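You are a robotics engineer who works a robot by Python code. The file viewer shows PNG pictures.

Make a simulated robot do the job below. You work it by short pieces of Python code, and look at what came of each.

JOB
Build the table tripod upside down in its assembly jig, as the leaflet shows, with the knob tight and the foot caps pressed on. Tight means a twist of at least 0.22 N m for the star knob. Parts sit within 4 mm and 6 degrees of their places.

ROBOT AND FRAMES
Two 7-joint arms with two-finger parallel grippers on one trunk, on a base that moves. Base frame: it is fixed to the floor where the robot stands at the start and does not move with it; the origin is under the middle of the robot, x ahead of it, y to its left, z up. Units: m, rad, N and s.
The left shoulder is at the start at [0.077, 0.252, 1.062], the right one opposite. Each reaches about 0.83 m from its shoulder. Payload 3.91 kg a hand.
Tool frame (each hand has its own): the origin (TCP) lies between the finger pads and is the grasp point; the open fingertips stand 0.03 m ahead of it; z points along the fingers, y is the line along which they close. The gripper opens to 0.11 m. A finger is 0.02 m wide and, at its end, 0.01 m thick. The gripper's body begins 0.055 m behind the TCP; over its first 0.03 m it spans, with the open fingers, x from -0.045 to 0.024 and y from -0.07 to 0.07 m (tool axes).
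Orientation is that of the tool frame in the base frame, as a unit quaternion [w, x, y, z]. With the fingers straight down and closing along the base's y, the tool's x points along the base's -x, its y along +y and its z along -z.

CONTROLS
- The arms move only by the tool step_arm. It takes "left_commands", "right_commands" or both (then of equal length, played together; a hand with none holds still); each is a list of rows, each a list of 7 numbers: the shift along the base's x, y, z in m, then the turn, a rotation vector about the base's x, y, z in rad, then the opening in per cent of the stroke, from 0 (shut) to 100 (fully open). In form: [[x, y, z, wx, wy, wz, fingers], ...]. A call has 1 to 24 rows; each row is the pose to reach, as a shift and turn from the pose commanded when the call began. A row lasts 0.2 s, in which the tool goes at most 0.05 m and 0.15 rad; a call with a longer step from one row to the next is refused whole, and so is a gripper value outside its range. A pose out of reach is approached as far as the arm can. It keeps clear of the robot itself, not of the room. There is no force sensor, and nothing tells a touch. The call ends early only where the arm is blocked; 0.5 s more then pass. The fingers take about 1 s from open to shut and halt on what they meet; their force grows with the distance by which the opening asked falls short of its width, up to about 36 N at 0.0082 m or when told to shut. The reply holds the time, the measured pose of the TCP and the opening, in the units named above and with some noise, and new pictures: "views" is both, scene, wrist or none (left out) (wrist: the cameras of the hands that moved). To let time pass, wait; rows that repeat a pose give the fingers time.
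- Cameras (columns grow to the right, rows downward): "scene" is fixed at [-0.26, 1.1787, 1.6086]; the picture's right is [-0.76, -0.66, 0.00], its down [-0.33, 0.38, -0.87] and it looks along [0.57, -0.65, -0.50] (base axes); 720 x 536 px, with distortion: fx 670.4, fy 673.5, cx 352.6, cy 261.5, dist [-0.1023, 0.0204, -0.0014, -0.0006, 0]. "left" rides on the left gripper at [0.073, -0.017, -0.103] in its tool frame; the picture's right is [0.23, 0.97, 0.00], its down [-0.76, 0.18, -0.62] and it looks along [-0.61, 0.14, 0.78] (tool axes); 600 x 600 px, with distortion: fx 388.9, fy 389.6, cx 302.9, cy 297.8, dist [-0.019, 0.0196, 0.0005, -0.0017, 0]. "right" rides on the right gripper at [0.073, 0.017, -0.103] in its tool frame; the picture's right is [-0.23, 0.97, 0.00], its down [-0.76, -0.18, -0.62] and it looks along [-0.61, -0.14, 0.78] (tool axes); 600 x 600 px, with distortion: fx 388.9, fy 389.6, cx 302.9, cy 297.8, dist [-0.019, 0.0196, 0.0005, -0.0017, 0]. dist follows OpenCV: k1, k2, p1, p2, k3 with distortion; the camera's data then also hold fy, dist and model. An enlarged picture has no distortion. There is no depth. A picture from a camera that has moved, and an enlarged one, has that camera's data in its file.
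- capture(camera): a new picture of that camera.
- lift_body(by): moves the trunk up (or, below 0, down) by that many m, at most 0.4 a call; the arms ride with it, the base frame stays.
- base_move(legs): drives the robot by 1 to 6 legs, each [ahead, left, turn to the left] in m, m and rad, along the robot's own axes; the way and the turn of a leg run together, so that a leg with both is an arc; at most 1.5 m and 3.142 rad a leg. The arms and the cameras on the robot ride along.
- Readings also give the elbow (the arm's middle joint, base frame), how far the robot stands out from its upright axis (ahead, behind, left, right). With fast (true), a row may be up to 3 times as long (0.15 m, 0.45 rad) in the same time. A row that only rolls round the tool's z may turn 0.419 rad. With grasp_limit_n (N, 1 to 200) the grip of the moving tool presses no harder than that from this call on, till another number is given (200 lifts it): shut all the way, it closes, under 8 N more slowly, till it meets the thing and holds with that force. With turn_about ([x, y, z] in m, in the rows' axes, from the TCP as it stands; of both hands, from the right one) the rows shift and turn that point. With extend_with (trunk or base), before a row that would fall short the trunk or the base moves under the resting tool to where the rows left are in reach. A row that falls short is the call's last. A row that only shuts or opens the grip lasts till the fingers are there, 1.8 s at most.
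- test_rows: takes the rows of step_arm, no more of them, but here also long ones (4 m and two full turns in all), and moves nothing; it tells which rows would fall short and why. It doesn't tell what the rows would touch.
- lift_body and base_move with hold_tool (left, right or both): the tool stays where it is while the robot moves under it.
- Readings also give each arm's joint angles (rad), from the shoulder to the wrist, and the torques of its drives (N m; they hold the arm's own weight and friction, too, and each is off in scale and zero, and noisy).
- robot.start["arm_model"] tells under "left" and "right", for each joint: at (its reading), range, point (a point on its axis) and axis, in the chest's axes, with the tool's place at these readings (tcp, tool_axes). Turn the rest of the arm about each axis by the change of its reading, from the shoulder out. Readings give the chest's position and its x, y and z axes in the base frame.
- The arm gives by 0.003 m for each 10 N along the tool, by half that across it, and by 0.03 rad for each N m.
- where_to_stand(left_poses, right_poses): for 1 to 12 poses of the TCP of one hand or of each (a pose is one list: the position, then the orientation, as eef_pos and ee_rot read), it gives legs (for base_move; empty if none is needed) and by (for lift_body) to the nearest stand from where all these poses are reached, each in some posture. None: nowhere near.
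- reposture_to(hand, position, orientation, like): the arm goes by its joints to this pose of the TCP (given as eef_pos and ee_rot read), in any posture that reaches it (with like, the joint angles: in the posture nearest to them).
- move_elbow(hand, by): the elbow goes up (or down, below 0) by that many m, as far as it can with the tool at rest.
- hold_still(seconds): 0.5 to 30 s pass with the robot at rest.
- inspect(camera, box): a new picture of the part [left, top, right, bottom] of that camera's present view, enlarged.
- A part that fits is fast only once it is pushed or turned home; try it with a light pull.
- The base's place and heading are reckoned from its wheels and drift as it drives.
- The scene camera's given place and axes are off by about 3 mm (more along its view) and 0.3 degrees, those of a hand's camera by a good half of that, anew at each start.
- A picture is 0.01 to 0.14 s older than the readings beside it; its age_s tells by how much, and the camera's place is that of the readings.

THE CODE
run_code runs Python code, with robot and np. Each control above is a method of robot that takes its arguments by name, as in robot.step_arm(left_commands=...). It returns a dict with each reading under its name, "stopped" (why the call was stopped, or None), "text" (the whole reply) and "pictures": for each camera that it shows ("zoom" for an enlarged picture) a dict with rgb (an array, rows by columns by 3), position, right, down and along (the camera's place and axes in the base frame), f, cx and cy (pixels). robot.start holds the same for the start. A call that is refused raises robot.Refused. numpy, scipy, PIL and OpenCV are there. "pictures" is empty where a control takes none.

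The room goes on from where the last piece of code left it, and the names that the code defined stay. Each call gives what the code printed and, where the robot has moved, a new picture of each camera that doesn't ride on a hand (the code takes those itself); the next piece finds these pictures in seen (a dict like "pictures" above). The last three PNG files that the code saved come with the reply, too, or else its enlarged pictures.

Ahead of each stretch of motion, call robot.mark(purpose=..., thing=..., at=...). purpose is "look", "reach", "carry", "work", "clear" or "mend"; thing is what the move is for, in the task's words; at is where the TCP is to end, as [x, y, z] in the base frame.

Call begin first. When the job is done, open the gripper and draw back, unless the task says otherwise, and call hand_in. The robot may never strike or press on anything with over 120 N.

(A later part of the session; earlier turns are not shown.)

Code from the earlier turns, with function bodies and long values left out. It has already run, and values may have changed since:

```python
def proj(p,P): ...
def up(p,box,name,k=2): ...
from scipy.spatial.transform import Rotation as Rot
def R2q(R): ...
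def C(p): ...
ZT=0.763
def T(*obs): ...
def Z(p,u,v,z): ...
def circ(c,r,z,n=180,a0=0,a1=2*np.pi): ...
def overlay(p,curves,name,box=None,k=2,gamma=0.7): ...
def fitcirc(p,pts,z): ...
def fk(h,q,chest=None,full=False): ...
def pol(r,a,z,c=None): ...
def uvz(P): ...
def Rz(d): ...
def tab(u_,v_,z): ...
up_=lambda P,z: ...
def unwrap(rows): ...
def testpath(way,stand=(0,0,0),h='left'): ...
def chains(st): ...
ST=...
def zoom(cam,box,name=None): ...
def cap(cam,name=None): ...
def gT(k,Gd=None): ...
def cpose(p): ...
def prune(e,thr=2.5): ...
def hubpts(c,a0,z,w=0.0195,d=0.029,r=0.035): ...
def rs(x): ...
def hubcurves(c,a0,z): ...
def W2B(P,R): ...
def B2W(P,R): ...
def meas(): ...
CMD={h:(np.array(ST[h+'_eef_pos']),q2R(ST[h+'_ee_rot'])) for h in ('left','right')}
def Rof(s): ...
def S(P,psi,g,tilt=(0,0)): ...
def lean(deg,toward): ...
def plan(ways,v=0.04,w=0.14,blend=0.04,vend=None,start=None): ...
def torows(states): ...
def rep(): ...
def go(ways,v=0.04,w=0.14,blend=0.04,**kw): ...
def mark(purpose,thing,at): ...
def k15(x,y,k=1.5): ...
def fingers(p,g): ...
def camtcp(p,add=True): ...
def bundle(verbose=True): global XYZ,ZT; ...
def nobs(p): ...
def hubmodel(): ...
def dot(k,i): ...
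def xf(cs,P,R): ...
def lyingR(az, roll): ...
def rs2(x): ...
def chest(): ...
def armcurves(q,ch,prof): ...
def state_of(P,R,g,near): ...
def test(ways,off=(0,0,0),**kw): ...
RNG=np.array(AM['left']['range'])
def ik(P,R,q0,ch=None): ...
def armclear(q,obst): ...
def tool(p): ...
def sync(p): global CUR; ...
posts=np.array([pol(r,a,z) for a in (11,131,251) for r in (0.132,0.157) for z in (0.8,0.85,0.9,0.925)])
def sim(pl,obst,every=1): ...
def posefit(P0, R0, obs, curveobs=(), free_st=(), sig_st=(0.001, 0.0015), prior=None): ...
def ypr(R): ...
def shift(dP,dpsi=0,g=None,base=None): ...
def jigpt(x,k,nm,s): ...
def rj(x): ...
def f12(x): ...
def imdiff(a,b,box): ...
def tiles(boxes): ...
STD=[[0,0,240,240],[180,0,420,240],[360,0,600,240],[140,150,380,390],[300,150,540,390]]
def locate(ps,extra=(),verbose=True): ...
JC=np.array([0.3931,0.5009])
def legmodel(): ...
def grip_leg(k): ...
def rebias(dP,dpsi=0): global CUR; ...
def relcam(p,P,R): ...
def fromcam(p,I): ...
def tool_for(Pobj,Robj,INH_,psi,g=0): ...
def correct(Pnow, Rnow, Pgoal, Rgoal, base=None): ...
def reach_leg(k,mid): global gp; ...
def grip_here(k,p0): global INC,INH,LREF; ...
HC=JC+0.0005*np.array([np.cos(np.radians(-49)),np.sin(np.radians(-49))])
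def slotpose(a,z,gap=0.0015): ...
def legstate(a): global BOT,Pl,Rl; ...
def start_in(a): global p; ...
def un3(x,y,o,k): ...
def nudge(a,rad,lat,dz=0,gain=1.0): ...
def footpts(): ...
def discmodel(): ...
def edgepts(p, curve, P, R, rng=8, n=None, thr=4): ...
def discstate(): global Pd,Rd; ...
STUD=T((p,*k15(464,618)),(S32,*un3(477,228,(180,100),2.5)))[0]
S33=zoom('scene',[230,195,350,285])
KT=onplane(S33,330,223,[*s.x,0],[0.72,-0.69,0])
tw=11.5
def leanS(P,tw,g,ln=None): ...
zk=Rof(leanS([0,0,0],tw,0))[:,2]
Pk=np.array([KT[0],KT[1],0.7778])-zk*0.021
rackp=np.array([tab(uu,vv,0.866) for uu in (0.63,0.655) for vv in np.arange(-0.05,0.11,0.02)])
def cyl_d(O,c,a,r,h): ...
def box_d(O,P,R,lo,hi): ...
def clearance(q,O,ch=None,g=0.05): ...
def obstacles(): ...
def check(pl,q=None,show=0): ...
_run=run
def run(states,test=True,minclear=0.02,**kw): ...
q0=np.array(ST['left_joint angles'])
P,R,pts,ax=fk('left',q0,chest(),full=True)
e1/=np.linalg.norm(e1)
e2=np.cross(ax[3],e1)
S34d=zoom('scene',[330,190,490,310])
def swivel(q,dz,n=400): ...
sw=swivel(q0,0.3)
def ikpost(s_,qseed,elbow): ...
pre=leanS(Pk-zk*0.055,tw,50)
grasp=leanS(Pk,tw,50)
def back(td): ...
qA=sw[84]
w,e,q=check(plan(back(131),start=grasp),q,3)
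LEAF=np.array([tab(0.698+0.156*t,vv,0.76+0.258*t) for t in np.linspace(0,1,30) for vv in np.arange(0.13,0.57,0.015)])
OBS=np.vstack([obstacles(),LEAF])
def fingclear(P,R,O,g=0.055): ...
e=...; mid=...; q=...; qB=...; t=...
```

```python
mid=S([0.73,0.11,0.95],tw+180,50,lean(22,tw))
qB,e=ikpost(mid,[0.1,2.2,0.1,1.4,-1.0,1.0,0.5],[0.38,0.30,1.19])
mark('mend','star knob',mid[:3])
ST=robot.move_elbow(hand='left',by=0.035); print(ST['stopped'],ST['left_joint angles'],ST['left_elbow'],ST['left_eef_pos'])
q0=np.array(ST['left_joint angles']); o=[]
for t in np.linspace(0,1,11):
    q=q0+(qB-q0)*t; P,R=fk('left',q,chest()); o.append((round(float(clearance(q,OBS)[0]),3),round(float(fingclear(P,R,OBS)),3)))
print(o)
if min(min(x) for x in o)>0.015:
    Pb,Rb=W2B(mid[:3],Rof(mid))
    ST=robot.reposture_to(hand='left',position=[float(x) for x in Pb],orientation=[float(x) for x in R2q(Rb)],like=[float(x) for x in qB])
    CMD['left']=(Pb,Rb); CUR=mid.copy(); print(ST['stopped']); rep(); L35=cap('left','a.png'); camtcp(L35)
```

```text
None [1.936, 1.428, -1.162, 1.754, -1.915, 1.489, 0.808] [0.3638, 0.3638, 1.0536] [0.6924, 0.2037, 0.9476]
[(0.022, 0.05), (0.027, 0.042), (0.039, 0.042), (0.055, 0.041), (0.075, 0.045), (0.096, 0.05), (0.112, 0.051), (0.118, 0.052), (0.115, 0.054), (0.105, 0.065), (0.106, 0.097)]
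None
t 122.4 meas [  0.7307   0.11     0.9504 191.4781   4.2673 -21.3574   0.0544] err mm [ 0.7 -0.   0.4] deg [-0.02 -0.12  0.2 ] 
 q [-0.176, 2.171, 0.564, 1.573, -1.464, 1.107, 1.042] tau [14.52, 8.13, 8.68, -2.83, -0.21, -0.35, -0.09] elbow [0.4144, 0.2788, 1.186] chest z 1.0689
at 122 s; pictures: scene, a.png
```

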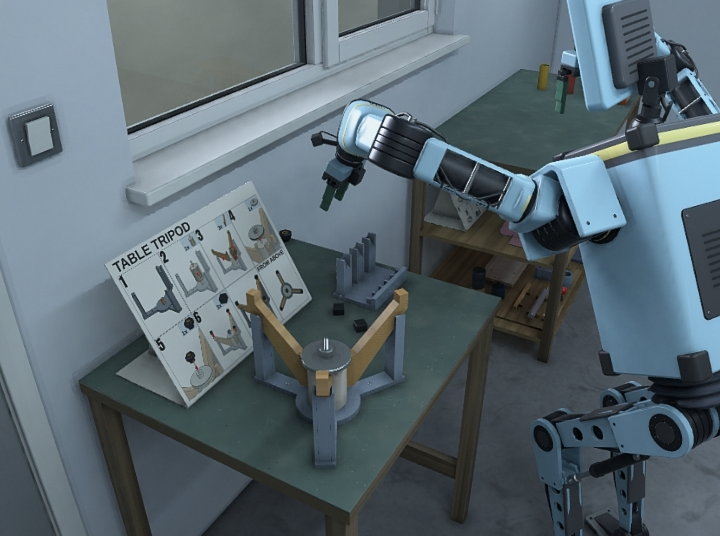

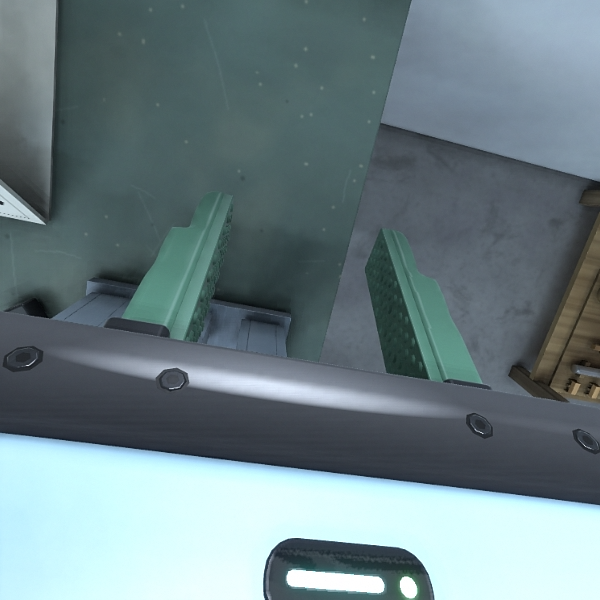

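```python
T35=tiles([[40,0,260,220],[200,0,420,220],[200,130,400,330]]); locate(T35)
mark('reach','star knob',Pk)
pl=plan([leanS(Pk-zk*0.105,tw,50),leanS(Pk-zk*0.05,tw,50)],v=0.035,blend=0.03)
if run(np.vstack([pl,pl[-1]])):
    L36=cap('left','a.png'); camtcp(L36); T36=tiles([[0,50,240,290],[120,100,360,340],[60,0,300,240]]); locate(T36)
    uv=proj(C(L36),KT)[0]; print(uv); L36k=zoom('left',[uv[0]-60,uv[1]-60,uv[0]+60,uv[1]+60]); overlay(L36k,[circ(KT,0.018,KT[2]-0.002),circ(KT,0.007,KT[2]),circ(KT,0.011,ZT)],'b.png',k=1.5,gamma=0.55)
```

```text
located: n 19 + 0 rms 0.33 corr mm [1.  0.2 0.3] sd [0.38 0.35 0.27] 
 tool [  0.7304   0.1099   0.9504 191.4111   4.243  -21.4458   0.    ] cmd [  0.73     0.11     0.95   191.5      4.3861 -21.5583  50.    ]
t 124.2 meas [  0.8725   0.0964   0.8333 191.4485   7.567  -37.1333   0.0544] err mm [-0.3 -1.8 -0.5] deg [-0.05 -0.01  0.1 ] 
 q [-0.735, 2.456, 0.621, 0.981, -1.546, 0.641, 1.063] tau [19.69, 2.6, 5.82, -4.17, -0.29, -0.56, -0.08] elbow [0.4902, 0.171, 1.1054] chest z 1.0689
located: n 0 + 0 rms None corr mm [0. 0. 0.] sd [1. 1. 1.] 
 tool [  0.8731   0.0979   0.8338 191.4702   7.5231 -37.0428   0.    ] cmd [  0.8727   0.0982   0.8337 191.5      7.576  -37.2371  50.    ]
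[305.8993 185.4963]
at 124 s; pictures: scene, a.png, b.png
```

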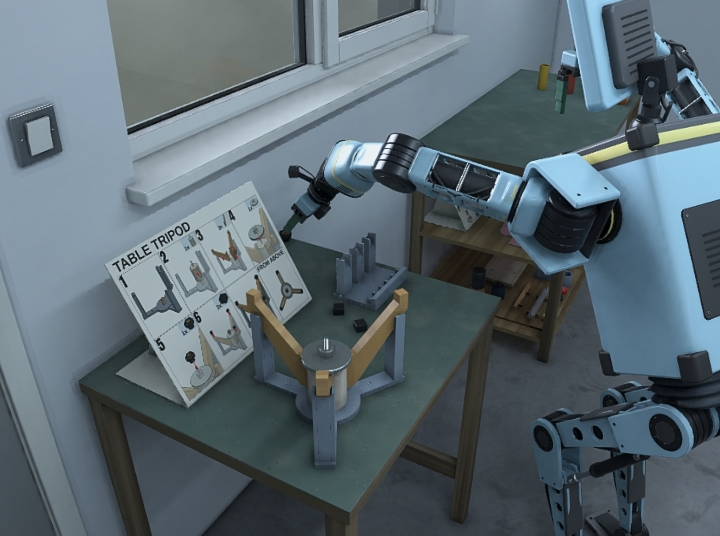

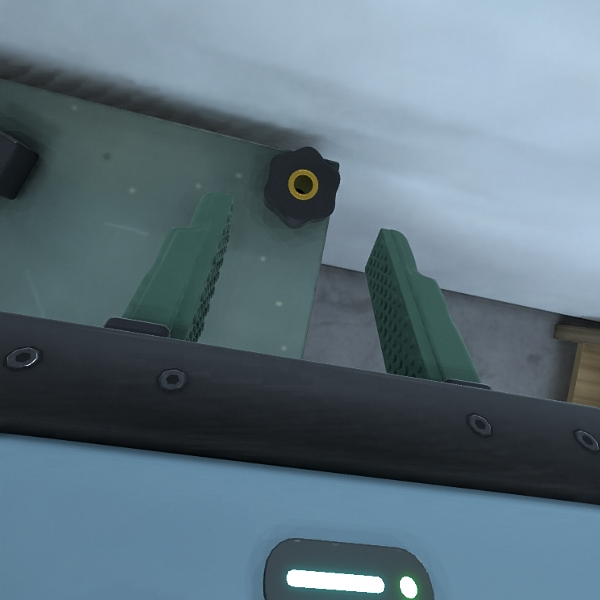

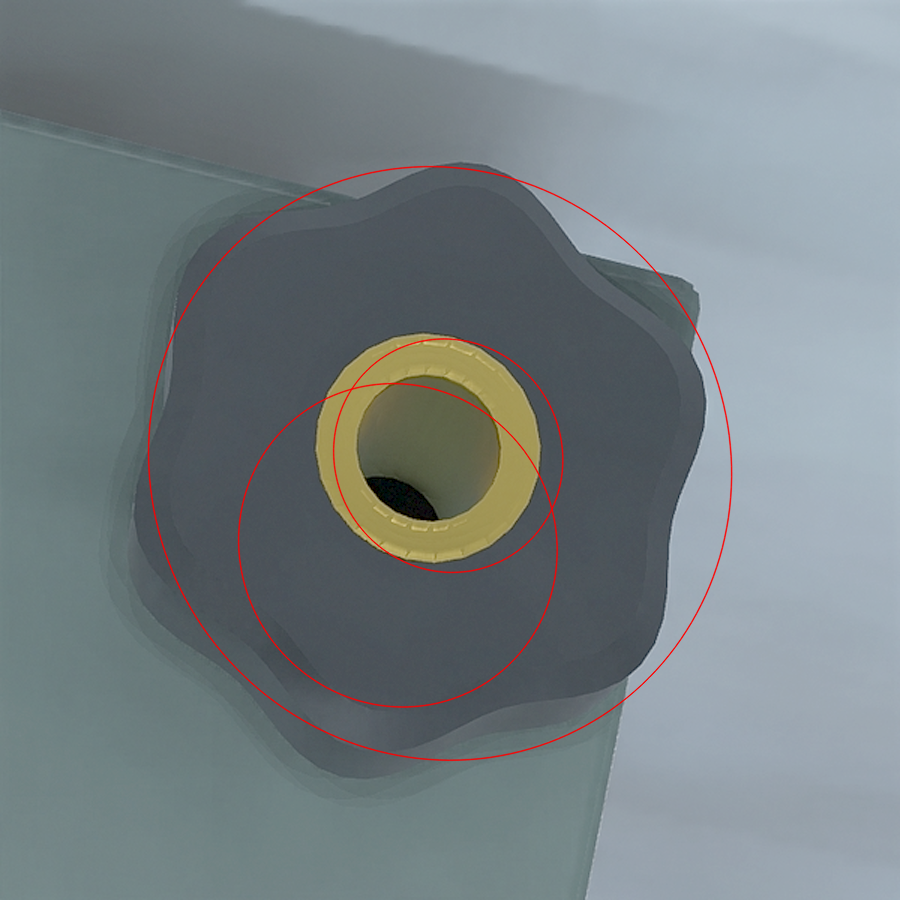

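```python
Kc=Z(L36k,*k15(428.5,447.5),KT[2]); print(Kc,Kc-KT, T((L36k,*k15(428.5,447.5)),(S33,330,223)))
angs=[]
for xy in [(468,186),(680,385),(622,655),(375,700),(176,545),(208,266)]:
    d_=Z(L36k,*k15(*xy),KT[2])-Kc; angs.append(np.degrees(np.arctan2(d_[1],d_[0]))); print(np.hypot(*d_[:2]).round(4),round(angs[-1],1))
la=np.degrees(np.angle(np.mean(np.exp(6j*np.radians(angs))))/6); print('lobe',la)
L36c=zoom('left',[0,90,130,220]); up(L36c,[0,100,300,560],'c.png',2)
tw=float(np.clip(la,5,18)); zk=Rof(leanS([0,0,0],tw,0))[:,2]; Pk=np.array([Kc[0],Kc[1],0.7778])-zk*0.021
sync(L36)
pl=plan([leanS(Pk-zk*0.025,tw,46),leanS(Pk,tw,44)],v=0.015,blend=0.01)
if run(np.vstack([pl,pl[-1]])):
    L37=zoom('left',[200,130,410,340]); camtcp(L37); print(state_of(*tool(L37),0,190),Pk); overlay(L37,[circ(Kc,0.018,KT[2]-0.002),circ(Kc,0.007,KT[2])],'a.png',k=1.5,gamma=0.55); S37=zoom('scene',[240,175,360,265],'b.png')
```

```text
[0.9155 0.1082 0.7838] [-0.0001  0.0013  0.    ] (array([0.915 , 0.108 , 0.7845]), [0.0004, 0.0004])
0.0159 13.3
0.0161 -52.3
0.017 -113.5
0.0156 -170.0
0.0165 134.6
0.0168 74.3
lobe 11.084303493984581
t 125.7 meas [  0.9018   0.1045   0.7933 190.9664   7.4137 -37.1796   0.0483] err mm [-1.  -1.3 -1.1] deg [-0.12  0.11  0.11] 
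 q [-0.969, 2.543, 0.754, 0.625, -1.358, 0.614, 0.784] tau [21.21, -0.06, 4.29, -4.7, -0.26, -0.71, -0.07] elbow [0.499, 0.1389, 1.0474] chest z 1.0689
[  0.9016   0.1045   0.7945 190.9822   7.4083 -37.2243   0.    ] [0.9028 0.1057 0.7943]
at 126 s; pictures: scene, c.png, a.png, b.png
```

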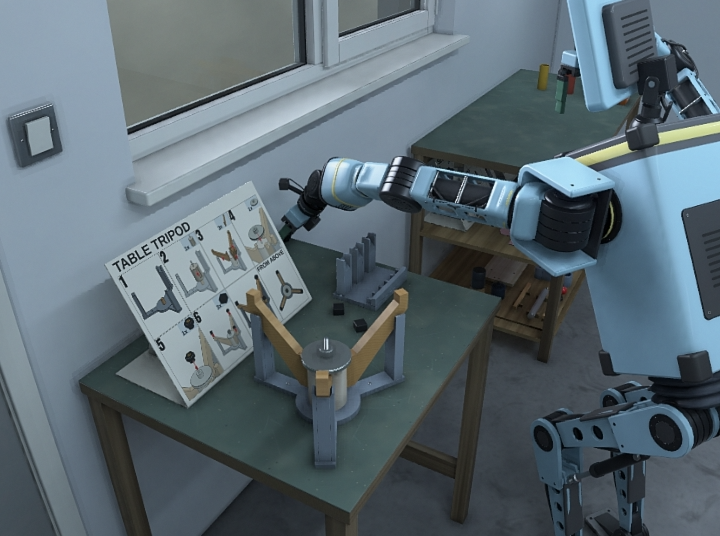

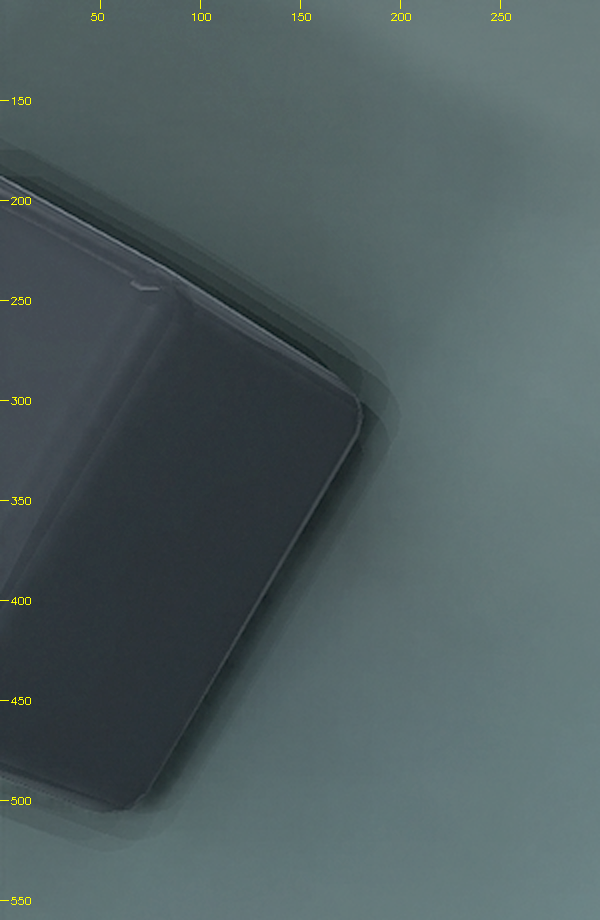

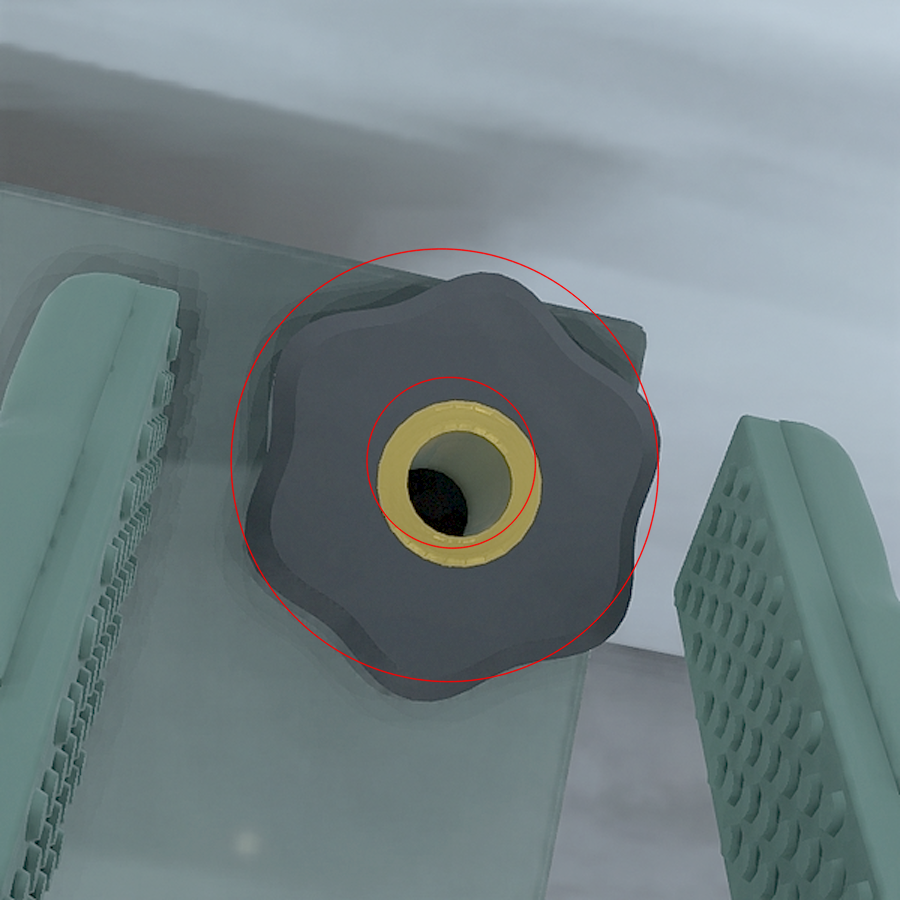

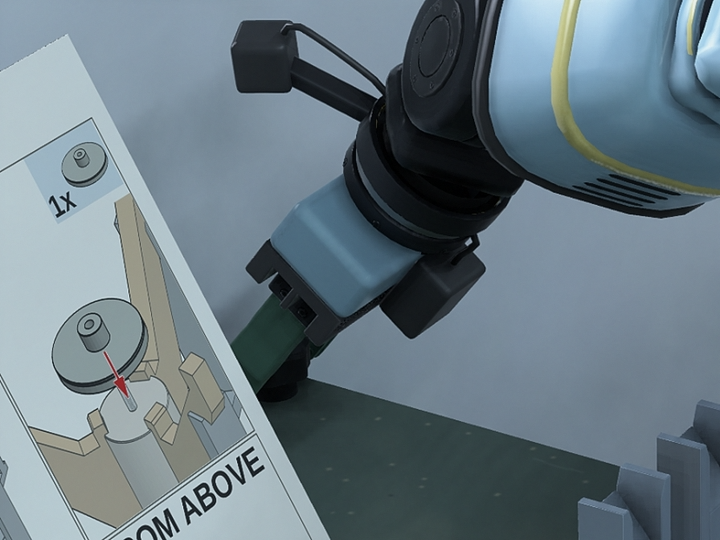

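```python
Pt,Rt=tool(L37); K2=Z(L37,*k15(460,484),KT[2]); print('knob mid in tool',Rt.T@(K2-[0,0,0.006]-Pt))
run([shift([0,0,0],g=0)],test=False,grasp_limit_n=20)
L38=zoom('left',[200,130,410,340]); camtcp(L38); up(L38,[0,0,600,600],'a.png',2); print(ST['left_gripper_width'])
```

```text
knob mid in tool [-0.0002  0.0001  0.0211]
t 126.8 meas [  0.9019   0.1045   0.7934 190.9664   7.4137 -37.1796   0.0351] err mm [-0.9 -1.3 -1. ] deg [-0.12  0.11  0.11] 
 q [-0.969, 2.543, 0.754, 0.625, -1.36, 0.614, 0.784] tau [20.33, 0.01, 4.7, -4.62, -0.17, -0.66, -0.15] elbow [0.499, 0.1389, 1.0474] chest z 1.0689
0.0351
at 127 s; pictures: scene, a.png
```

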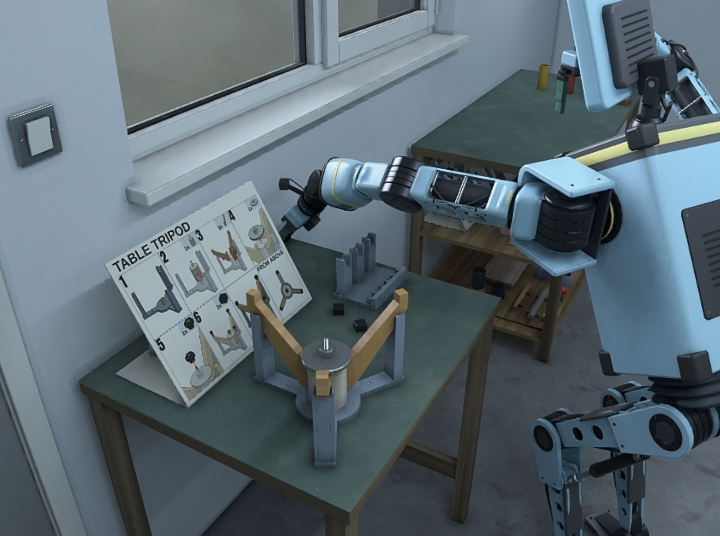

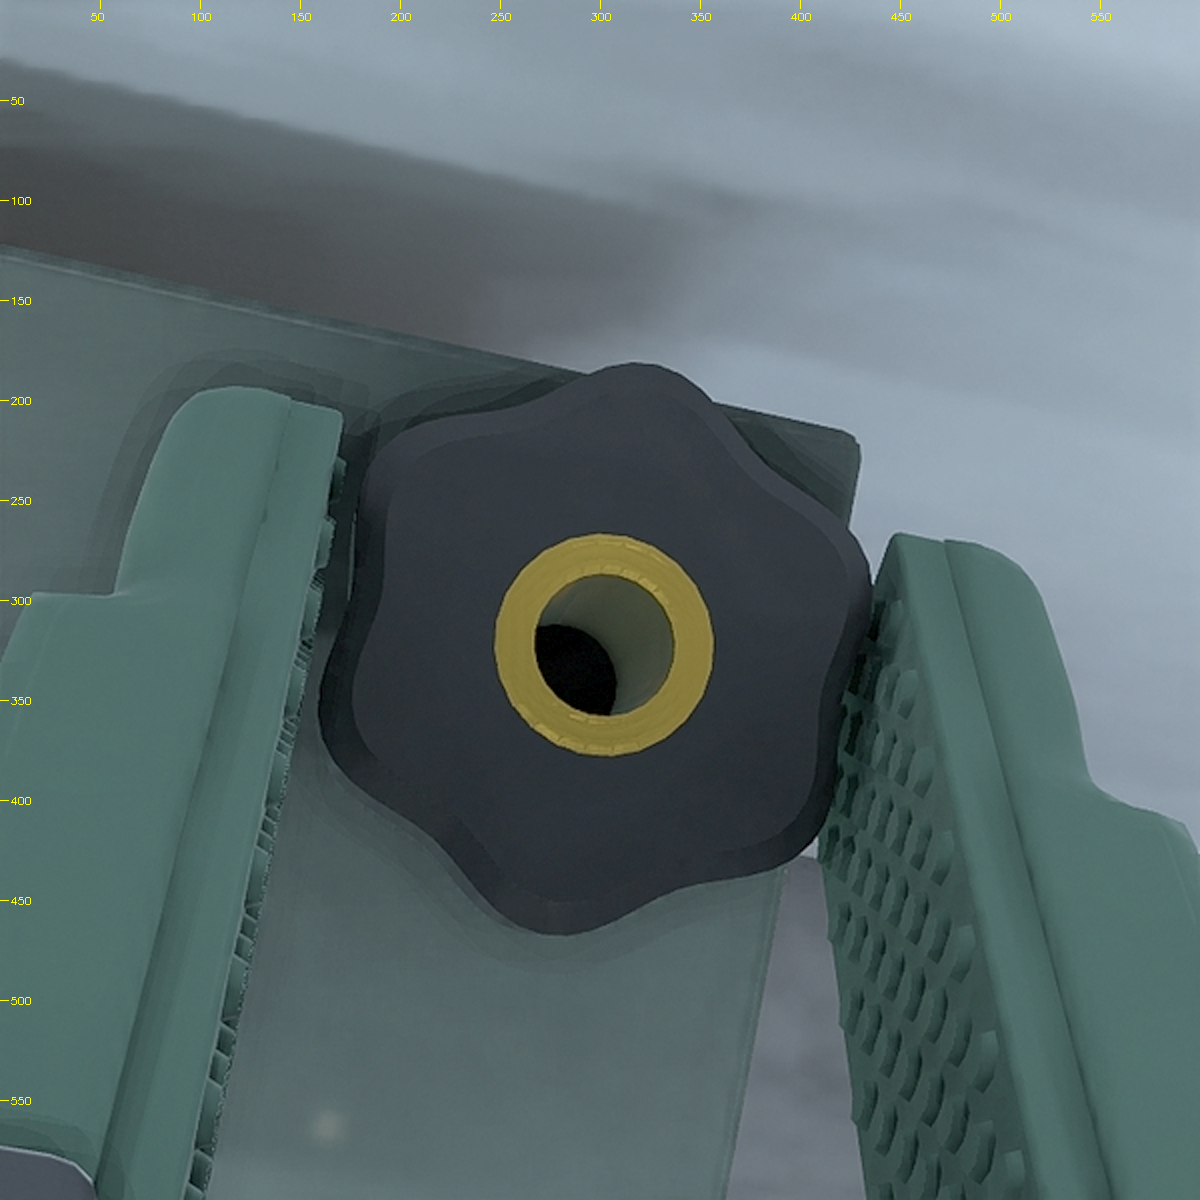

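```python
KH=0.0238
def knobmodel(): return [circ([0,0],0.018,-0.002),circ([0,0],0.007,0),circ([0,0],0.0044,0),circ([0,0],0.0044,-KH),circ([0,0],0.011,-KH),circ([0,0],0.018,-0.0133)]
Pkn=Z(L38,302,322,ZT+KH); INC=relcam(L38,Pkn,np.eye(3)); Pt,Rt=tool(L38); INH=(Rt.T@(Pkn-Pt),Rt.T); print(INH[0])
mark('carry','star knob',[*HC,0.95])
pl=plan([shift([-0.006,0.002,0.012]),shift([-0.04,0.012,0.035])],v=0.016,blend=0.008)
if run(pl):
    L39=zoom('left',[200,130,410,340]); camtcp(L39); print(imdiff(L38,L39,[235,255,370,390])); overlay(L39,xf(knobmodel(),*fromcam(L39,INC)),'a.png',k=1.7,gamma=0.55)
    L39c=cap('left','b.png')
```

```text
[ 0.0035 -0.0005  0.0162]
t 128.2 meas [  0.8619   0.1183   0.8303 190.9664   7.4137 -37.1796   0.0351] err mm [-0.9  0.6  0.9] deg [-0.12  0.11  0.11] 
 q [-0.703, 2.388, 0.607, 1.065, -1.623, 0.621, 1.098] tau [18.67, 2.96, 6.4, -4.71, -0.18, -0.42, -0.18] elbow [0.482, 0.1937, 1.1108] chest z 1.0703
(0, 0, 0.87)
at 128 s; pictures: scene, a.png, b.png
```

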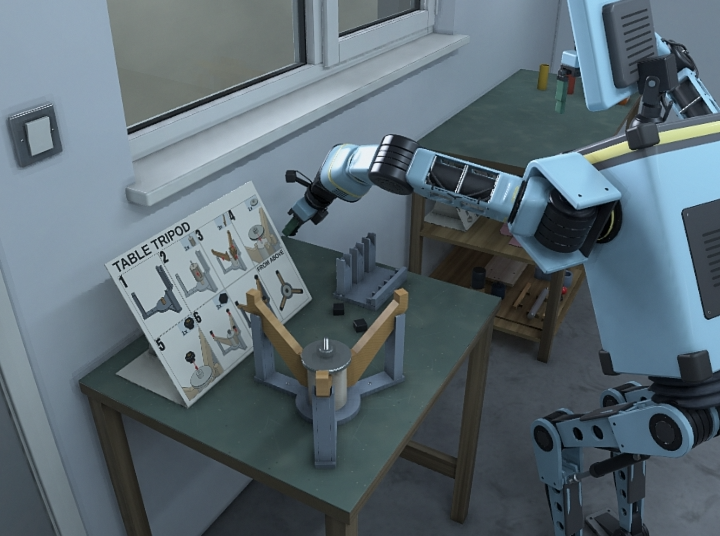

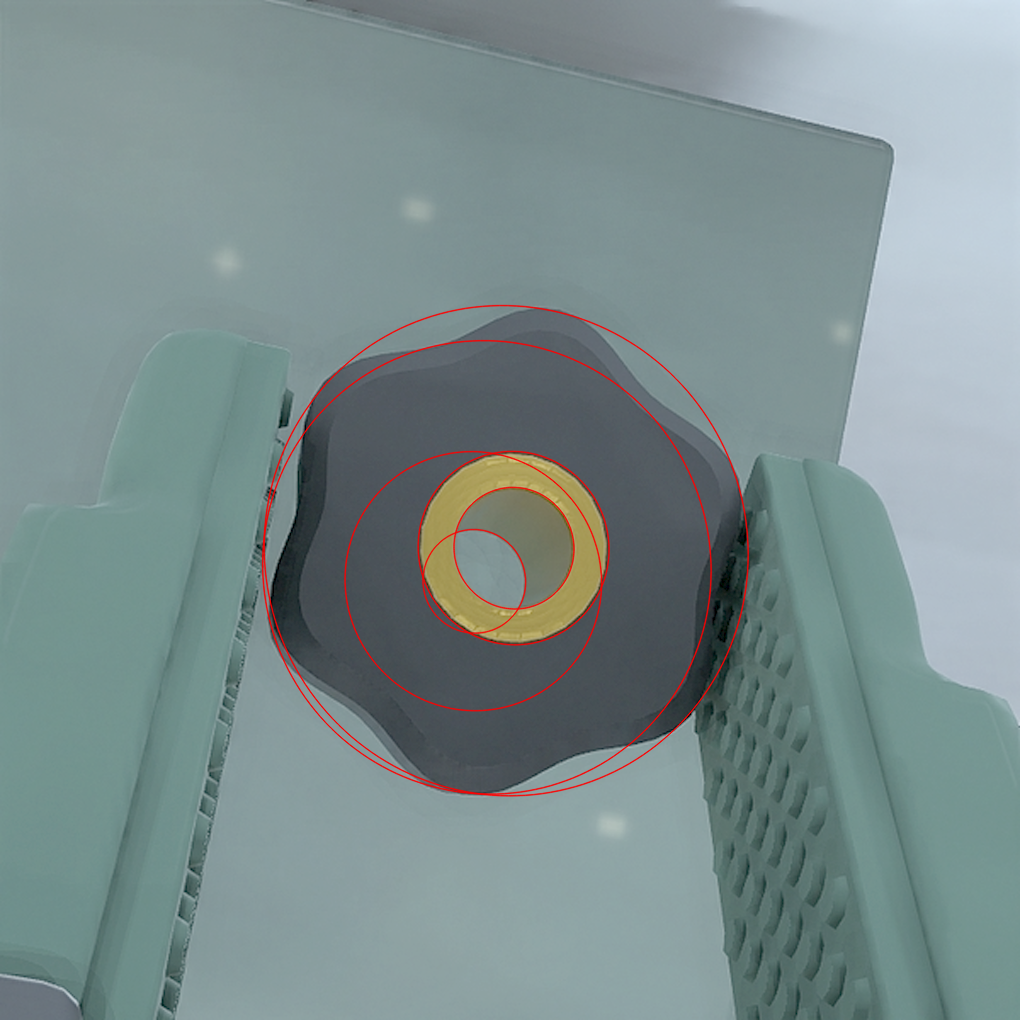

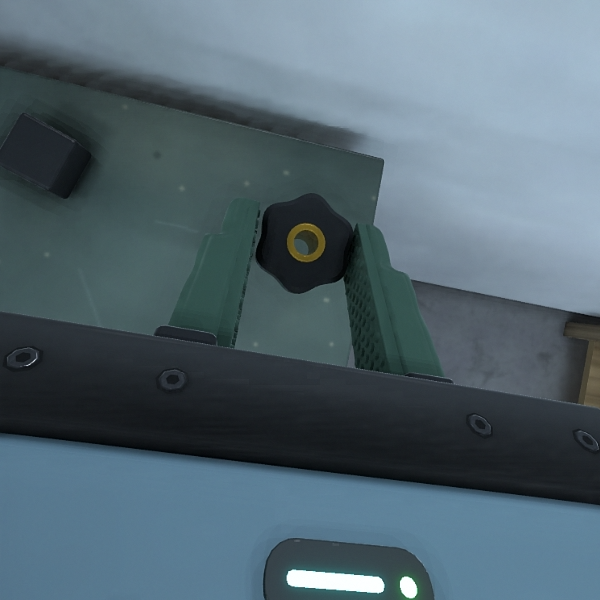

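```python
L39d=zoom('left',[0,95,120,215],'c.png')
td=150; psiK=td+180
def knob_tool(Ptop,td,g=0): return tool_for(np.array(Ptop),Rz(td-tw),INH,td+180,g)
tg=knob_tool([*STUD[:2],0.9128+KH+0.014],td); print(tg)
ways=[S([0.76,0.14,0.94],tw+182,0,lean(18,tw)),S([0.60,0.30,1.02],245,0,lean(12,65)),leanS([0.435,0.47,1.005],td-10,0),tg]
pl=plan(ways,v=0.035,w=0.14,blend=[0.04,0.06,0.03]); print(len(pl))
w,e,q=check(pl,show=4); print(w,e,'fingers',min(fingclear(s_[:3],Rof(s_),OBS,0.036) for s_ in pl))
print(check([knob_tool([*STUD[:2],0.93],t_) for t_ in np.arange(td,-10,-8)],q,3)[:2])
```

```text
[  0.4045   0.4944   0.9612 329.8997  18.888   32.9393   0.    ]
25
[0.85  0.12  0.843] [-0.65  2.36  0.61  1.12 -1.59  0.68  1.07] 0.0 0.056 hand [0.48 0.2  1.12]
[0.758 0.147 0.938] [-0.28  2.16  0.61  1.38 -1.38  1.13  0.92] 0.0 0.064 hand [0.43 0.27 1.17]
[0.666 0.234 0.987] [ 0.16  1.89  0.46  1.6  -1.49  1.51  1.34] 0.0 0.122 hand [0.36 0.35 1.16]
[0.583 0.317 1.018] [ 0.47  1.55  0.56  1.69 -1.76  2.01  1.69] 0.0274 0.04 elbow [0.33 0.39 1.07]
[0.521 0.381 1.013] [-1.15  1.43  2.15  1.69 -1.75  2.01  2.03] 0.073 0.068 elbow [0.28 0.41 1.08]
[0.46  0.445 1.007] [-1.15  1.3   2.13  1.67 -1.84  2.01  2.32] 0.1147 0.089 elbow [0.24 0.42 1.08]
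[0.404 0.494 0.961] [-1.15  1.16  1.87  1.63 -1.82  2.01  2.55] 0.0768 0.051 hand [0.2  0.42 1.08]
(0.037, 'elbow', 13, array([0.32, 0.39, 1.06])) 0.1196 fingers 0.057359525466633574
[0.404 0.494 0.941] [-1.15  1.15  1.78  1.64 -1.82  2.01  2.57] 0.0566 0.03 hand [0.2  0.42 1.08]
[0.401 0.49  0.941] [-1.15  1.05  1.74  1.88 -1.97  2.01  2.27] 0.0126 0.055 hand [0.16 0.43 1.09]
[0.396 0.488 0.941] [-1.15  0.91  1.72  2.08 -2.08  1.84  1.95] 0.0 0.049 hand [0.12 0.42 1.09]
[0.391 0.488 0.941] [-1.13  0.73  1.7   2.2  -2.13  1.56  1.57] 0.0 0.041 hand [0.06 0.41 1.09]
[0.386 0.49  0.941] [-1.08  0.57  1.68  2.23 -2.06  1.25  1.1 ] 0.0 0.041 hand [0.01 0.38 1.08]
[0.382 0.494 0.941] [-1.05  0.47  1.67  2.14 -1.78  1.01  0.47] 0.0 0.048 hand [-0.02  0.37  1.08]
[0.381 0.499 0.941] [-0.98  0.48  1.67  1.97 -1.42  1.04 -0.22] 0.0 0.054 hand [-0.02  0.37  1.05]
[0.38  0.5   0.941] [-0.94  0.5   1.68  1.89 -1.32  1.1  -0.43] 0.0 0.05 hand [-0.01  0.37  1.05]
((0.03, 'hand', 0, array([0.2 , 0.42, 1.08])), 0.0566)
at 128 s; pictures: c.png
```

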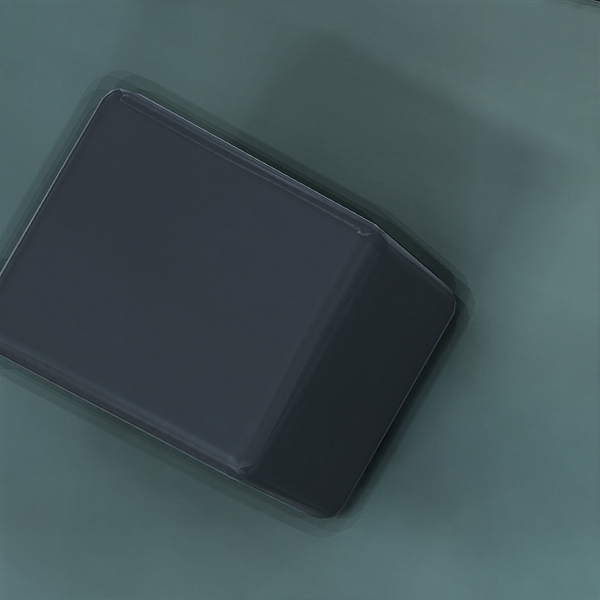

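```python
import inspect as _i
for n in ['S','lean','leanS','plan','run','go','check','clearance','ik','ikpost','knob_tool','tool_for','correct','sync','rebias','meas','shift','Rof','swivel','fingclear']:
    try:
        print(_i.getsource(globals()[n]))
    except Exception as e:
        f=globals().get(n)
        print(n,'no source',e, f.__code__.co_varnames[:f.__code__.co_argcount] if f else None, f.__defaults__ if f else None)
```

```text
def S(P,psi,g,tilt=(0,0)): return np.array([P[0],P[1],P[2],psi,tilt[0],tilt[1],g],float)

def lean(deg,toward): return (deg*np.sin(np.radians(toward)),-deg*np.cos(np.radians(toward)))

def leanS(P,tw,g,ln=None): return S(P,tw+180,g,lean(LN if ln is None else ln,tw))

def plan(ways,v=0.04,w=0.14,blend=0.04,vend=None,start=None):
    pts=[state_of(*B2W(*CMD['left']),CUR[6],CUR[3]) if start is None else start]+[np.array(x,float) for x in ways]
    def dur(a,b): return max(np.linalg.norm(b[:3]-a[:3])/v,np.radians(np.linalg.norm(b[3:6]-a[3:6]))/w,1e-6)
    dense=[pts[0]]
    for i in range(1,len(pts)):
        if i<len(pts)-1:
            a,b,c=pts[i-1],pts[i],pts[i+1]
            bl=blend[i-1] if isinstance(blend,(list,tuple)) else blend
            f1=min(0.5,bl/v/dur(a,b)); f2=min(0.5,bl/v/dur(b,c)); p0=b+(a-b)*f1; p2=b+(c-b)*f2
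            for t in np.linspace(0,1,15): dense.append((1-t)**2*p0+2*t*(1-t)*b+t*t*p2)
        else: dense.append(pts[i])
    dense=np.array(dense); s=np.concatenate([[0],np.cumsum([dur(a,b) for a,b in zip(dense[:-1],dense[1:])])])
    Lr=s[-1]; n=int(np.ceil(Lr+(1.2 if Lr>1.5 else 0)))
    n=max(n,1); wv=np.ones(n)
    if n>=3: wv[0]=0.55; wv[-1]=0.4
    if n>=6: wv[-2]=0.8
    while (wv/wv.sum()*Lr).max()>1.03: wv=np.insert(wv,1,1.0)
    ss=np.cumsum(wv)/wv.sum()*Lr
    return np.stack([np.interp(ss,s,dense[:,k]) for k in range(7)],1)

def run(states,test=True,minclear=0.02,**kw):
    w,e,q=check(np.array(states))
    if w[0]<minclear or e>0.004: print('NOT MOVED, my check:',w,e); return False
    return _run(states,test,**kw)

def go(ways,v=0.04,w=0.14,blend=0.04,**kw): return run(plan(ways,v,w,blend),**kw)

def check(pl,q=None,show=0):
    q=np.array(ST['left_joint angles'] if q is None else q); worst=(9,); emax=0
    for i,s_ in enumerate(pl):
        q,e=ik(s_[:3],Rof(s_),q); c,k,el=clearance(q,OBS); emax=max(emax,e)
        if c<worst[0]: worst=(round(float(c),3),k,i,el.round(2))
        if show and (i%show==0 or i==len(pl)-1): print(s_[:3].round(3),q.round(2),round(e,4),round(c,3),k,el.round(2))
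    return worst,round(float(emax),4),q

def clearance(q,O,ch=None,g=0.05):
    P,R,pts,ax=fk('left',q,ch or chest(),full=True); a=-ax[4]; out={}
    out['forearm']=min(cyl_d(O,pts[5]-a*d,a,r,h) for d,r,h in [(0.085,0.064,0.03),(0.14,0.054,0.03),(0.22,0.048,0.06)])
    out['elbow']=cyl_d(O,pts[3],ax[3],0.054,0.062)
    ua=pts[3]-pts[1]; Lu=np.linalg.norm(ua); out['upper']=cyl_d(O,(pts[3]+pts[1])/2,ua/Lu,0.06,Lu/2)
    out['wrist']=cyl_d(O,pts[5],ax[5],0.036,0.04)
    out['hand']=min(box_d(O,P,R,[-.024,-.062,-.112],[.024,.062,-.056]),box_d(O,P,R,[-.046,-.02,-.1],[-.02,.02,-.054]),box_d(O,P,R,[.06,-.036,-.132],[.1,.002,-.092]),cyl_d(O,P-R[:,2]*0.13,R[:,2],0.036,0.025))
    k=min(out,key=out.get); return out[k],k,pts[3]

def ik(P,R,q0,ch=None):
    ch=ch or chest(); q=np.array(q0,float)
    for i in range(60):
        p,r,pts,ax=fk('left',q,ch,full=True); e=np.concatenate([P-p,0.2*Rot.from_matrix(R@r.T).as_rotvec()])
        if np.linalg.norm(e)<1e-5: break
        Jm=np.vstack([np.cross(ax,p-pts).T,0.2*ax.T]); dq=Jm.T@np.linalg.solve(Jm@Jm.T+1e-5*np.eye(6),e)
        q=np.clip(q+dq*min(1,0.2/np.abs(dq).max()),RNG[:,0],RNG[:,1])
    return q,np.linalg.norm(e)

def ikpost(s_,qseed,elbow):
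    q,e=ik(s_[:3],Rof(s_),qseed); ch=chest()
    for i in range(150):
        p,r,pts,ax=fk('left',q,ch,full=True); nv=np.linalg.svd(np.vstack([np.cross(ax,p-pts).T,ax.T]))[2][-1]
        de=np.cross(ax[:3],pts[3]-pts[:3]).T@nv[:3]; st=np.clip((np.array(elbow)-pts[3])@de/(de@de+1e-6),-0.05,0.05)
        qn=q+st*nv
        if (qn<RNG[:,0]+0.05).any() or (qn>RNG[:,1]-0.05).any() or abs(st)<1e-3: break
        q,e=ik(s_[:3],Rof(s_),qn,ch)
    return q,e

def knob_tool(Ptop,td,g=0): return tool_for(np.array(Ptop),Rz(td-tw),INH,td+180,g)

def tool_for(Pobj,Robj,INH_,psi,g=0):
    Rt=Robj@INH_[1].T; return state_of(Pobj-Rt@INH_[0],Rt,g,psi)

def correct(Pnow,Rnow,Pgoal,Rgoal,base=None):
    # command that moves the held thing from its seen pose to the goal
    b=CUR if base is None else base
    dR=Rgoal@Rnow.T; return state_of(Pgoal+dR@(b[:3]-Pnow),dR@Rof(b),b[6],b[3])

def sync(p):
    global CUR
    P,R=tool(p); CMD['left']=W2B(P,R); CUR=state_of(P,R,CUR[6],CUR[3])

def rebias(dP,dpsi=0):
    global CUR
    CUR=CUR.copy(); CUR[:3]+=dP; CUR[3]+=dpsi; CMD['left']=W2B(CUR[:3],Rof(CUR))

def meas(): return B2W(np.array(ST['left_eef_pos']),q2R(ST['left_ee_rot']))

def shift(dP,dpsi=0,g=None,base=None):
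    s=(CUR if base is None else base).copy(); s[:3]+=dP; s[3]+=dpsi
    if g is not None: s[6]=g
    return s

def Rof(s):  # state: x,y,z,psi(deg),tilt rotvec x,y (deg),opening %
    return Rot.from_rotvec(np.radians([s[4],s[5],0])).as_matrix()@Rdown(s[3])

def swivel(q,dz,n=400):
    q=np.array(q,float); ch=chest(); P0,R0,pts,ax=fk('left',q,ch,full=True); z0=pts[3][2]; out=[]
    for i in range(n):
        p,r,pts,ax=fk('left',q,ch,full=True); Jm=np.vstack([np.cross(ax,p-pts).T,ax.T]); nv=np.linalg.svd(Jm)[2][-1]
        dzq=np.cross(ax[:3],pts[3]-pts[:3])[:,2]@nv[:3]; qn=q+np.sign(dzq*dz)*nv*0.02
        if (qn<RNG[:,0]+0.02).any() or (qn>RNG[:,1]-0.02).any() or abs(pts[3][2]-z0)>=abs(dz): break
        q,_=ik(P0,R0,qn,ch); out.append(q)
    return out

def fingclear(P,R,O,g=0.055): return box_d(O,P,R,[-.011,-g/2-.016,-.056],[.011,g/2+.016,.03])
at 128 s; pictures: none, as the robot has not moved
```

```python
print(RNG.round(2)); print(ST['left_joint angles']); print(CUR); print(OBS.shape)
print(chest())
pS=cap('scene','now_s'); pL=cap('left','now_l')
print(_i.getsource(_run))
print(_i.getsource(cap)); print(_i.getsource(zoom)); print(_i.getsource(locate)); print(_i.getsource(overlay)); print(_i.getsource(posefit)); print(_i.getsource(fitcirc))
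```

```text
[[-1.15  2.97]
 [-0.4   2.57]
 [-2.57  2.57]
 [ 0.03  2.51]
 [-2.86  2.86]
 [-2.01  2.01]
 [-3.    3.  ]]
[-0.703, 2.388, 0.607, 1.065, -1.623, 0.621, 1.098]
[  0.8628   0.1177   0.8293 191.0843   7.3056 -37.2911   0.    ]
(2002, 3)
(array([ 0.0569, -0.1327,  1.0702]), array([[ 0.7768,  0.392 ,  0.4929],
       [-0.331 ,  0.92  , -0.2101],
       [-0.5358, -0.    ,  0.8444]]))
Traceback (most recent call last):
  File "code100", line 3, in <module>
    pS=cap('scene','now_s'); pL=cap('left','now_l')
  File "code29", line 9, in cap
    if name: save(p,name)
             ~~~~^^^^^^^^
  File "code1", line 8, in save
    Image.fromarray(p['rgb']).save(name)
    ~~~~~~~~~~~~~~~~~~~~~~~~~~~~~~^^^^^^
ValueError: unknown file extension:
at 128 s; pictures: none, as the robot has not moved
```

```python
pS=cap('scene','now_s.png'); pL=cap('left','now_l.png')
print(STD)
```

```text
[[0, 0, 240, 240], [180, 0, 420, 240], [360, 0, 600, 240], [140, 150, 380, 390], [300, 150, 540, 390]]
at 128 s; pictures: now_s.png, now_l.png
```

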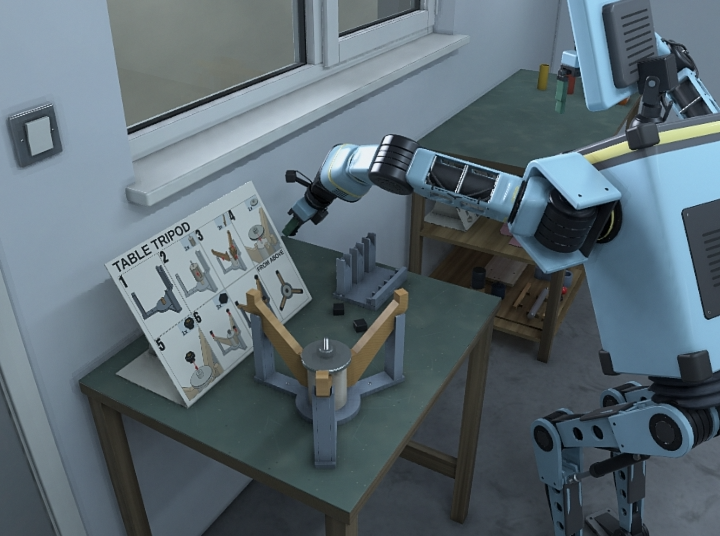

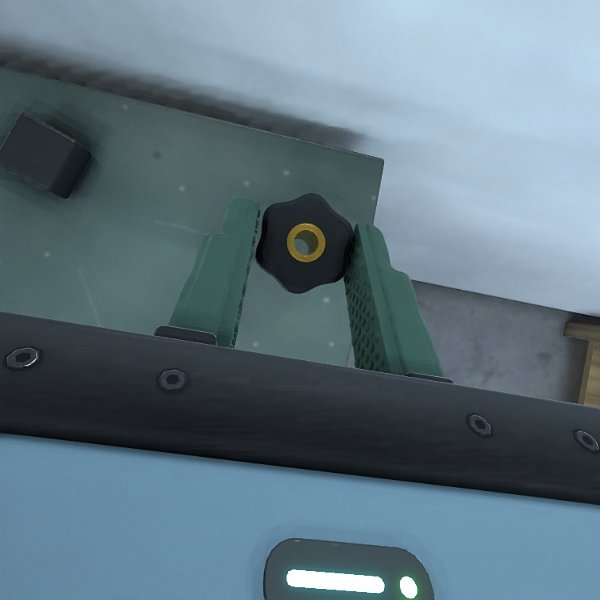

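```python
import time
def simq(pl,q=None):
    q=np.array(ST['left_joint angles'] if q is None else q); out=[]
    for s_ in pl:
        q,e=ik(s_[:3],Rof(s_),q); c,k,el=clearance(q,OBS); fc=fingclear(s_[:3],Rof(s_),OBS,0.036)
        out.append((q.copy(),e,c,el[2],fc))
    return out
def score(pl,q=None):
    o=simq(pl,q); Q=np.array([x[0] for x in o])
    lim=np.minimum(Q-RNG[:,0],RNG[:,1]-Q).min()
    dq=np.abs(np.diff(Q,axis=0)).max()
    return dict(n=len(pl),e=max(x[1] for x in o),clr=min(x[2] for x in o),el=min(x[3] for x in o),fc=min(x[4] for x in o),lim=lim,dq=dq,q6=np.abs(Q[:,5]).min(),qend=Q[-1],elend=o[-1][3])
t0=time.time()
def carry(v1,v2,td):
    return [S(v1[:3],v1[3],0,lean(v1[4],v1[5])),S(v2[:3],v2[3],0,lean(v2[4],v2[5])),knob_tool([HC[0]+0.02,HC[1]-0.025,0.995],td),knob_tool([*HC[:2],0.955],td)]
pl=plan(carry([0.78,0.13,0.93,191,25,11],[0.62,0.28,1.01,225,20,45],131))
print(score(pl),time.time()-t0)
check(pl,show=2)
print(OBS.min(0),OBS.max(0))
```

```text
{'n': 23, 'e': np.float64(0.09258529248521383), 'clr': np.float64(0.02907731712183642), 'el': np.float64(1.0522308765970472), 'fc': np.float64(0.06143376054543661), 'lim': np.float64(0.0), 'dq': np.float64(0.6433314515884031), 'q6': np.float64(0.6790824232112547), 'qend': array([-1.1519,  1.0742,  1.8428,  1.8174, -1.929 ,  2.0071,  2.3042]), 'elend': np.float64(1.087035968974962)} 1.050548791885376
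[0.849 0.12  0.846] [-0.64  2.35  0.6   1.14 -1.6   0.68  1.08] 0.0 0.055 hand [0.48 0.2  1.13]
[0.798 0.128 0.908] [-0.4   2.24  0.6   1.33 -1.5   0.91  0.97] 0.0 0.049 hand [0.45 0.25 1.16]
[0.743 0.165 0.949] [-0.16  2.1   0.53  1.51 -1.51  1.12  1.07] 0.0 0.085 hand [0.41 0.3  1.18]
[0.688 0.216 0.976] [ 0.12  1.93  0.43  1.67 -1.6   1.36  1.22] 0.0 0.117 hand [0.36 0.34 1.16]
[0.633 0.268 1.003] [ 0.48  1.7   0.34  1.78 -1.74  1.72  1.33] 0.0 0.079 elbow [0.33 0.38 1.11]
[0.592 0.306 1.009] [ 0.4   1.51  0.62  1.81 -1.88  2.01  1.46] 0.0108 0.029 elbow [0.32 0.39 1.05]
[0.559 0.338 1.009] [-0.5   1.48  1.51  1.81 -1.85  2.01  1.65] 0.0343 0.043 elbow [0.3  0.4  1.06]
[0.526 0.369 1.008] [-1.15  1.39  2.1   1.81 -1.79  2.01  1.84] 0.0407 0.073 elbow [0.27 0.41 1.08]
[0.492 0.4   1.007] [-1.15  1.32  2.1   1.81 -1.8   2.01  2.01] 0.065 0.084 elbow [0.25 0.42 1.08]
[0.459 0.431 1.006] [-1.15  1.24  2.09  1.81 -1.83  2.01  2.16] 0.085 0.098 elbow [0.22 0.42 1.09]
[0.423 0.466 1.   ] [-1.15  1.16  2.03  1.8  -1.89  2.01  2.31] 0.0896 0.115 elbow [0.2  0.42 1.09]
[0.402 0.491 0.966] [-1.15  1.07  1.84  1.82 -1.93  2.01  2.3 ] 0.0437 0.061 hand [0.17 0.43 1.09]
[ 0.2751 -0.1244  0.76  ] [0.9974 0.7163 1.083 ]
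at 128 s; pictures: none, as the robot has not moved
```

```python
q0=np.array(ST['left_joint angles'])
sw=swivel(q0,0.2)
for q in sw[::4]+sw[-1:]:
    print(q.round(2),fk('left',q,chest(),full=True)[2][3].round(3))
# range of postures at the goal
for td in (171,151,131,101,71,41,11):
    s_=knob_tool([*HC[:2],0.937],td)
    q,e=ik(s_[:3],Rof(s_),[1.15,2.27,-1.11,1.82,-1.55,1.56,2.38])
    print('td',td,round(e,4),q.round(2),fk('left',q,chest(),full=True)[2][3].round(2),np.round(clearance(q,OBS)[0],3))
    for d in (0.3,-0.1):
        sw_=swivel(q,d)
        if sw_: print('     ',sw_[-1].round(2),fk('left',sw_[-1],chest(),full=True)[2][3].round(2))
```

```text
[-0.7   2.39  0.59  1.06 -1.61  0.61  1.1 ] [0.486 0.191 1.113]
[-0.68  2.41  0.54  1.06 -1.57  0.59  1.1 ] [0.487 0.186 1.118]
[-0.66  2.44  0.48  1.06 -1.53  0.56  1.1 ] [0.487 0.181 1.122]
[-0.65  2.46  0.43  1.06 -1.48  0.53  1.09] [0.488 0.176 1.126]
[-0.64  2.48  0.38  1.06 -1.43  0.51  1.09] [0.488 0.17  1.13 ]
[-0.63  2.5   0.33  1.06 -1.38  0.48  1.08] [0.489 0.164 1.134]
[-0.62  2.53  0.28  1.06 -1.33  0.46  1.07] [0.489 0.158 1.137]
[-0.61  2.54  0.24  1.06 -1.29  0.44  1.06] [0.49  0.154 1.139]
td 171 0.0 [ 1.05  2.09 -1.03  1.42 -1.25  1.83  2.77] [0.24 0.39 1.19] 0.046
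      [ 0.23  2.38 -1.1   1.42 -0.56  1.34  2.4 ] [0.35 0.29 1.26]
      [ 1.33  2.01 -1.1   1.42 -1.41  1.98  2.81] [0.23 0.41 1.15]
td 151 0.0 [ 1.08  2.16 -1.05  1.63 -1.4   1.72  2.59] [0.22 0.39 1.21] 0.052
      [ 0.26  2.48 -1.1   1.63 -0.72  1.12  2.27] [0.34 0.27 1.29]
      [ 1.51  2.05 -1.17  1.63 -1.63  1.98  2.61] [0.2  0.41 1.14]
td 131 0.0 [ 1.13  2.24 -1.08  1.83 -1.55  1.58  2.42] [0.2  0.38 1.22] 0.058
      [ 0.38  2.54 -1.1   1.83 -0.99  0.94  2.21] [0.31 0.26 1.31]
      [ 1.74  2.1  -1.28  1.83 -1.84  1.97  2.37] [0.17 0.42 1.12]
td 101 0.0 [ 1.24  2.39 -1.19  2.08 -1.78  1.32  2.11] [0.15 0.37 1.24] 0.053
      [ 0.79  2.54 -1.17  2.08 -1.59  0.91  2.17] [0.21 0.3  1.32]
      [ 1.74  2.28 -1.31  2.08 -1.97  1.69  2.  ] [0.12 0.41 1.14]
td 71 0.0 [ 1.38  2.56 -1.35  2.22 -1.96  0.98  1.7 ] [0.08 0.36 1.24] 0.047
td 41 0.059 [ 1.67  2.57 -1.47  2.2  -1.84  0.75  0.92] [0.04 0.37 1.18] 0.03
td 11 0.0732 [ 1.79  2.57 -1.52  2.02 -1.22  0.69 -0.18] [0.02 0.38 1.15] 0.033
at 128 s; pictures: none, as the robot has not moved
```

```python
CH=chest()
def fastsim(pl,q):
    q=np.array(q,float); Q=[];E=[];EL=[]
    for s_ in pl:
        P=s_[:3];R=Rof(s_)
        for i in range(4):
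            p,r,pts,ax=fk('left',q,CH,full=True); e=np.concatenate([P-p,0.2*Rot.from_matrix(R@r.T).as_rotvec()])
            if np.linalg.norm(e)<3e-4: break
            Jm=np.vstack([np.cross(ax,p-pts).T,0.2*ax.T]); dq=Jm.T@np.linalg.solve(Jm@Jm.T+1e-5*np.eye(6),e)
            q=np.clip(q+dq*min(1,0.2/np.abs(dq).max()),RNG[:,0],RNG[:,1])
        Q.append(q.copy());E.append(np.linalg.norm(e));EL.append(pts[3])
    return np.array(Q),np.array(E),np.array(EL)
rng=np.random.default_rng(0)
def ways_of(x,td):
    return [S([x[0],x[1],x[2]],x[3],0,lean(x[4],x[5])),S([x[6],x[7],x[8]],x[9],0,lean(x[10],x[11])),knob_tool([HC[0]+0.03,HC[1]-0.035,0.99],td),knob_tool([*HC[:2],0.955],td)]
lo=np.array([0.68,0.05,0.90,170,0,-40, 0.50,0.15,0.97,190,0,-20]); hi=np.array([0.80,0.18,1.00,240,40,80, 0.68,0.36,1.06,320,40,160])
def cost(x,td,q=q0):
    pl=plan(ways_of(x,td)); Q,E,EL=fastsim(pl,q)
    lim=np.minimum(Q-RNG[:,0],RNG[:,1]-Q).min(); dq=np.abs(np.diff(Q,axis=0)).max()
    return 30*max(0,1.17-EL[4:,2].min())+10*max(0,0.12-lim)+3*max(0,dq-0.16)+100*max(0,E.max()-0.002)+0.02*len(pl)+2*max(0,1.19-EL[-1,2])
t0=time.time(); res=[]
while time.time()-t0<50:
    x=lo+(hi-lo)*rng.random(12); res.append((cost(x,151),x))
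res.sort(key=lambda r:r[0]); print(len(res))
for c,x in res[:6]: print(round(c,2),x.round(2))
```

```text
585
0.6 [  0.69   0.06   0.91 182.2   30.02  39.82   0.64   0.31   0.98 222.14
  37.15  76.38]
0.67 [  0.69   0.11   0.97 234.85  33.89  76.46   0.58   0.24   1.02 279.95
  36.12  86.56]
0.68 [  0.78   0.05   0.97 182.3   34.53  24.98   0.55   0.24   0.97 206.16
  26.82  96.49]
0.69 [  0.71   0.11   0.95 181.13   9.17 -38.07   0.66   0.16   0.98 280.75
  34.6  105.44]
0.83 [  0.71   0.15   0.99 204.48   6.24  14.12   0.64   0.19   0.99 304.2
  29.53 102.18]
0.84 [  0.69   0.1    0.93 171.21   4.93  15.07   0.66   0.21   1.05 297.29
  31.31 114.08]
at 128 s; pictures: none, as the robot has not moved
```

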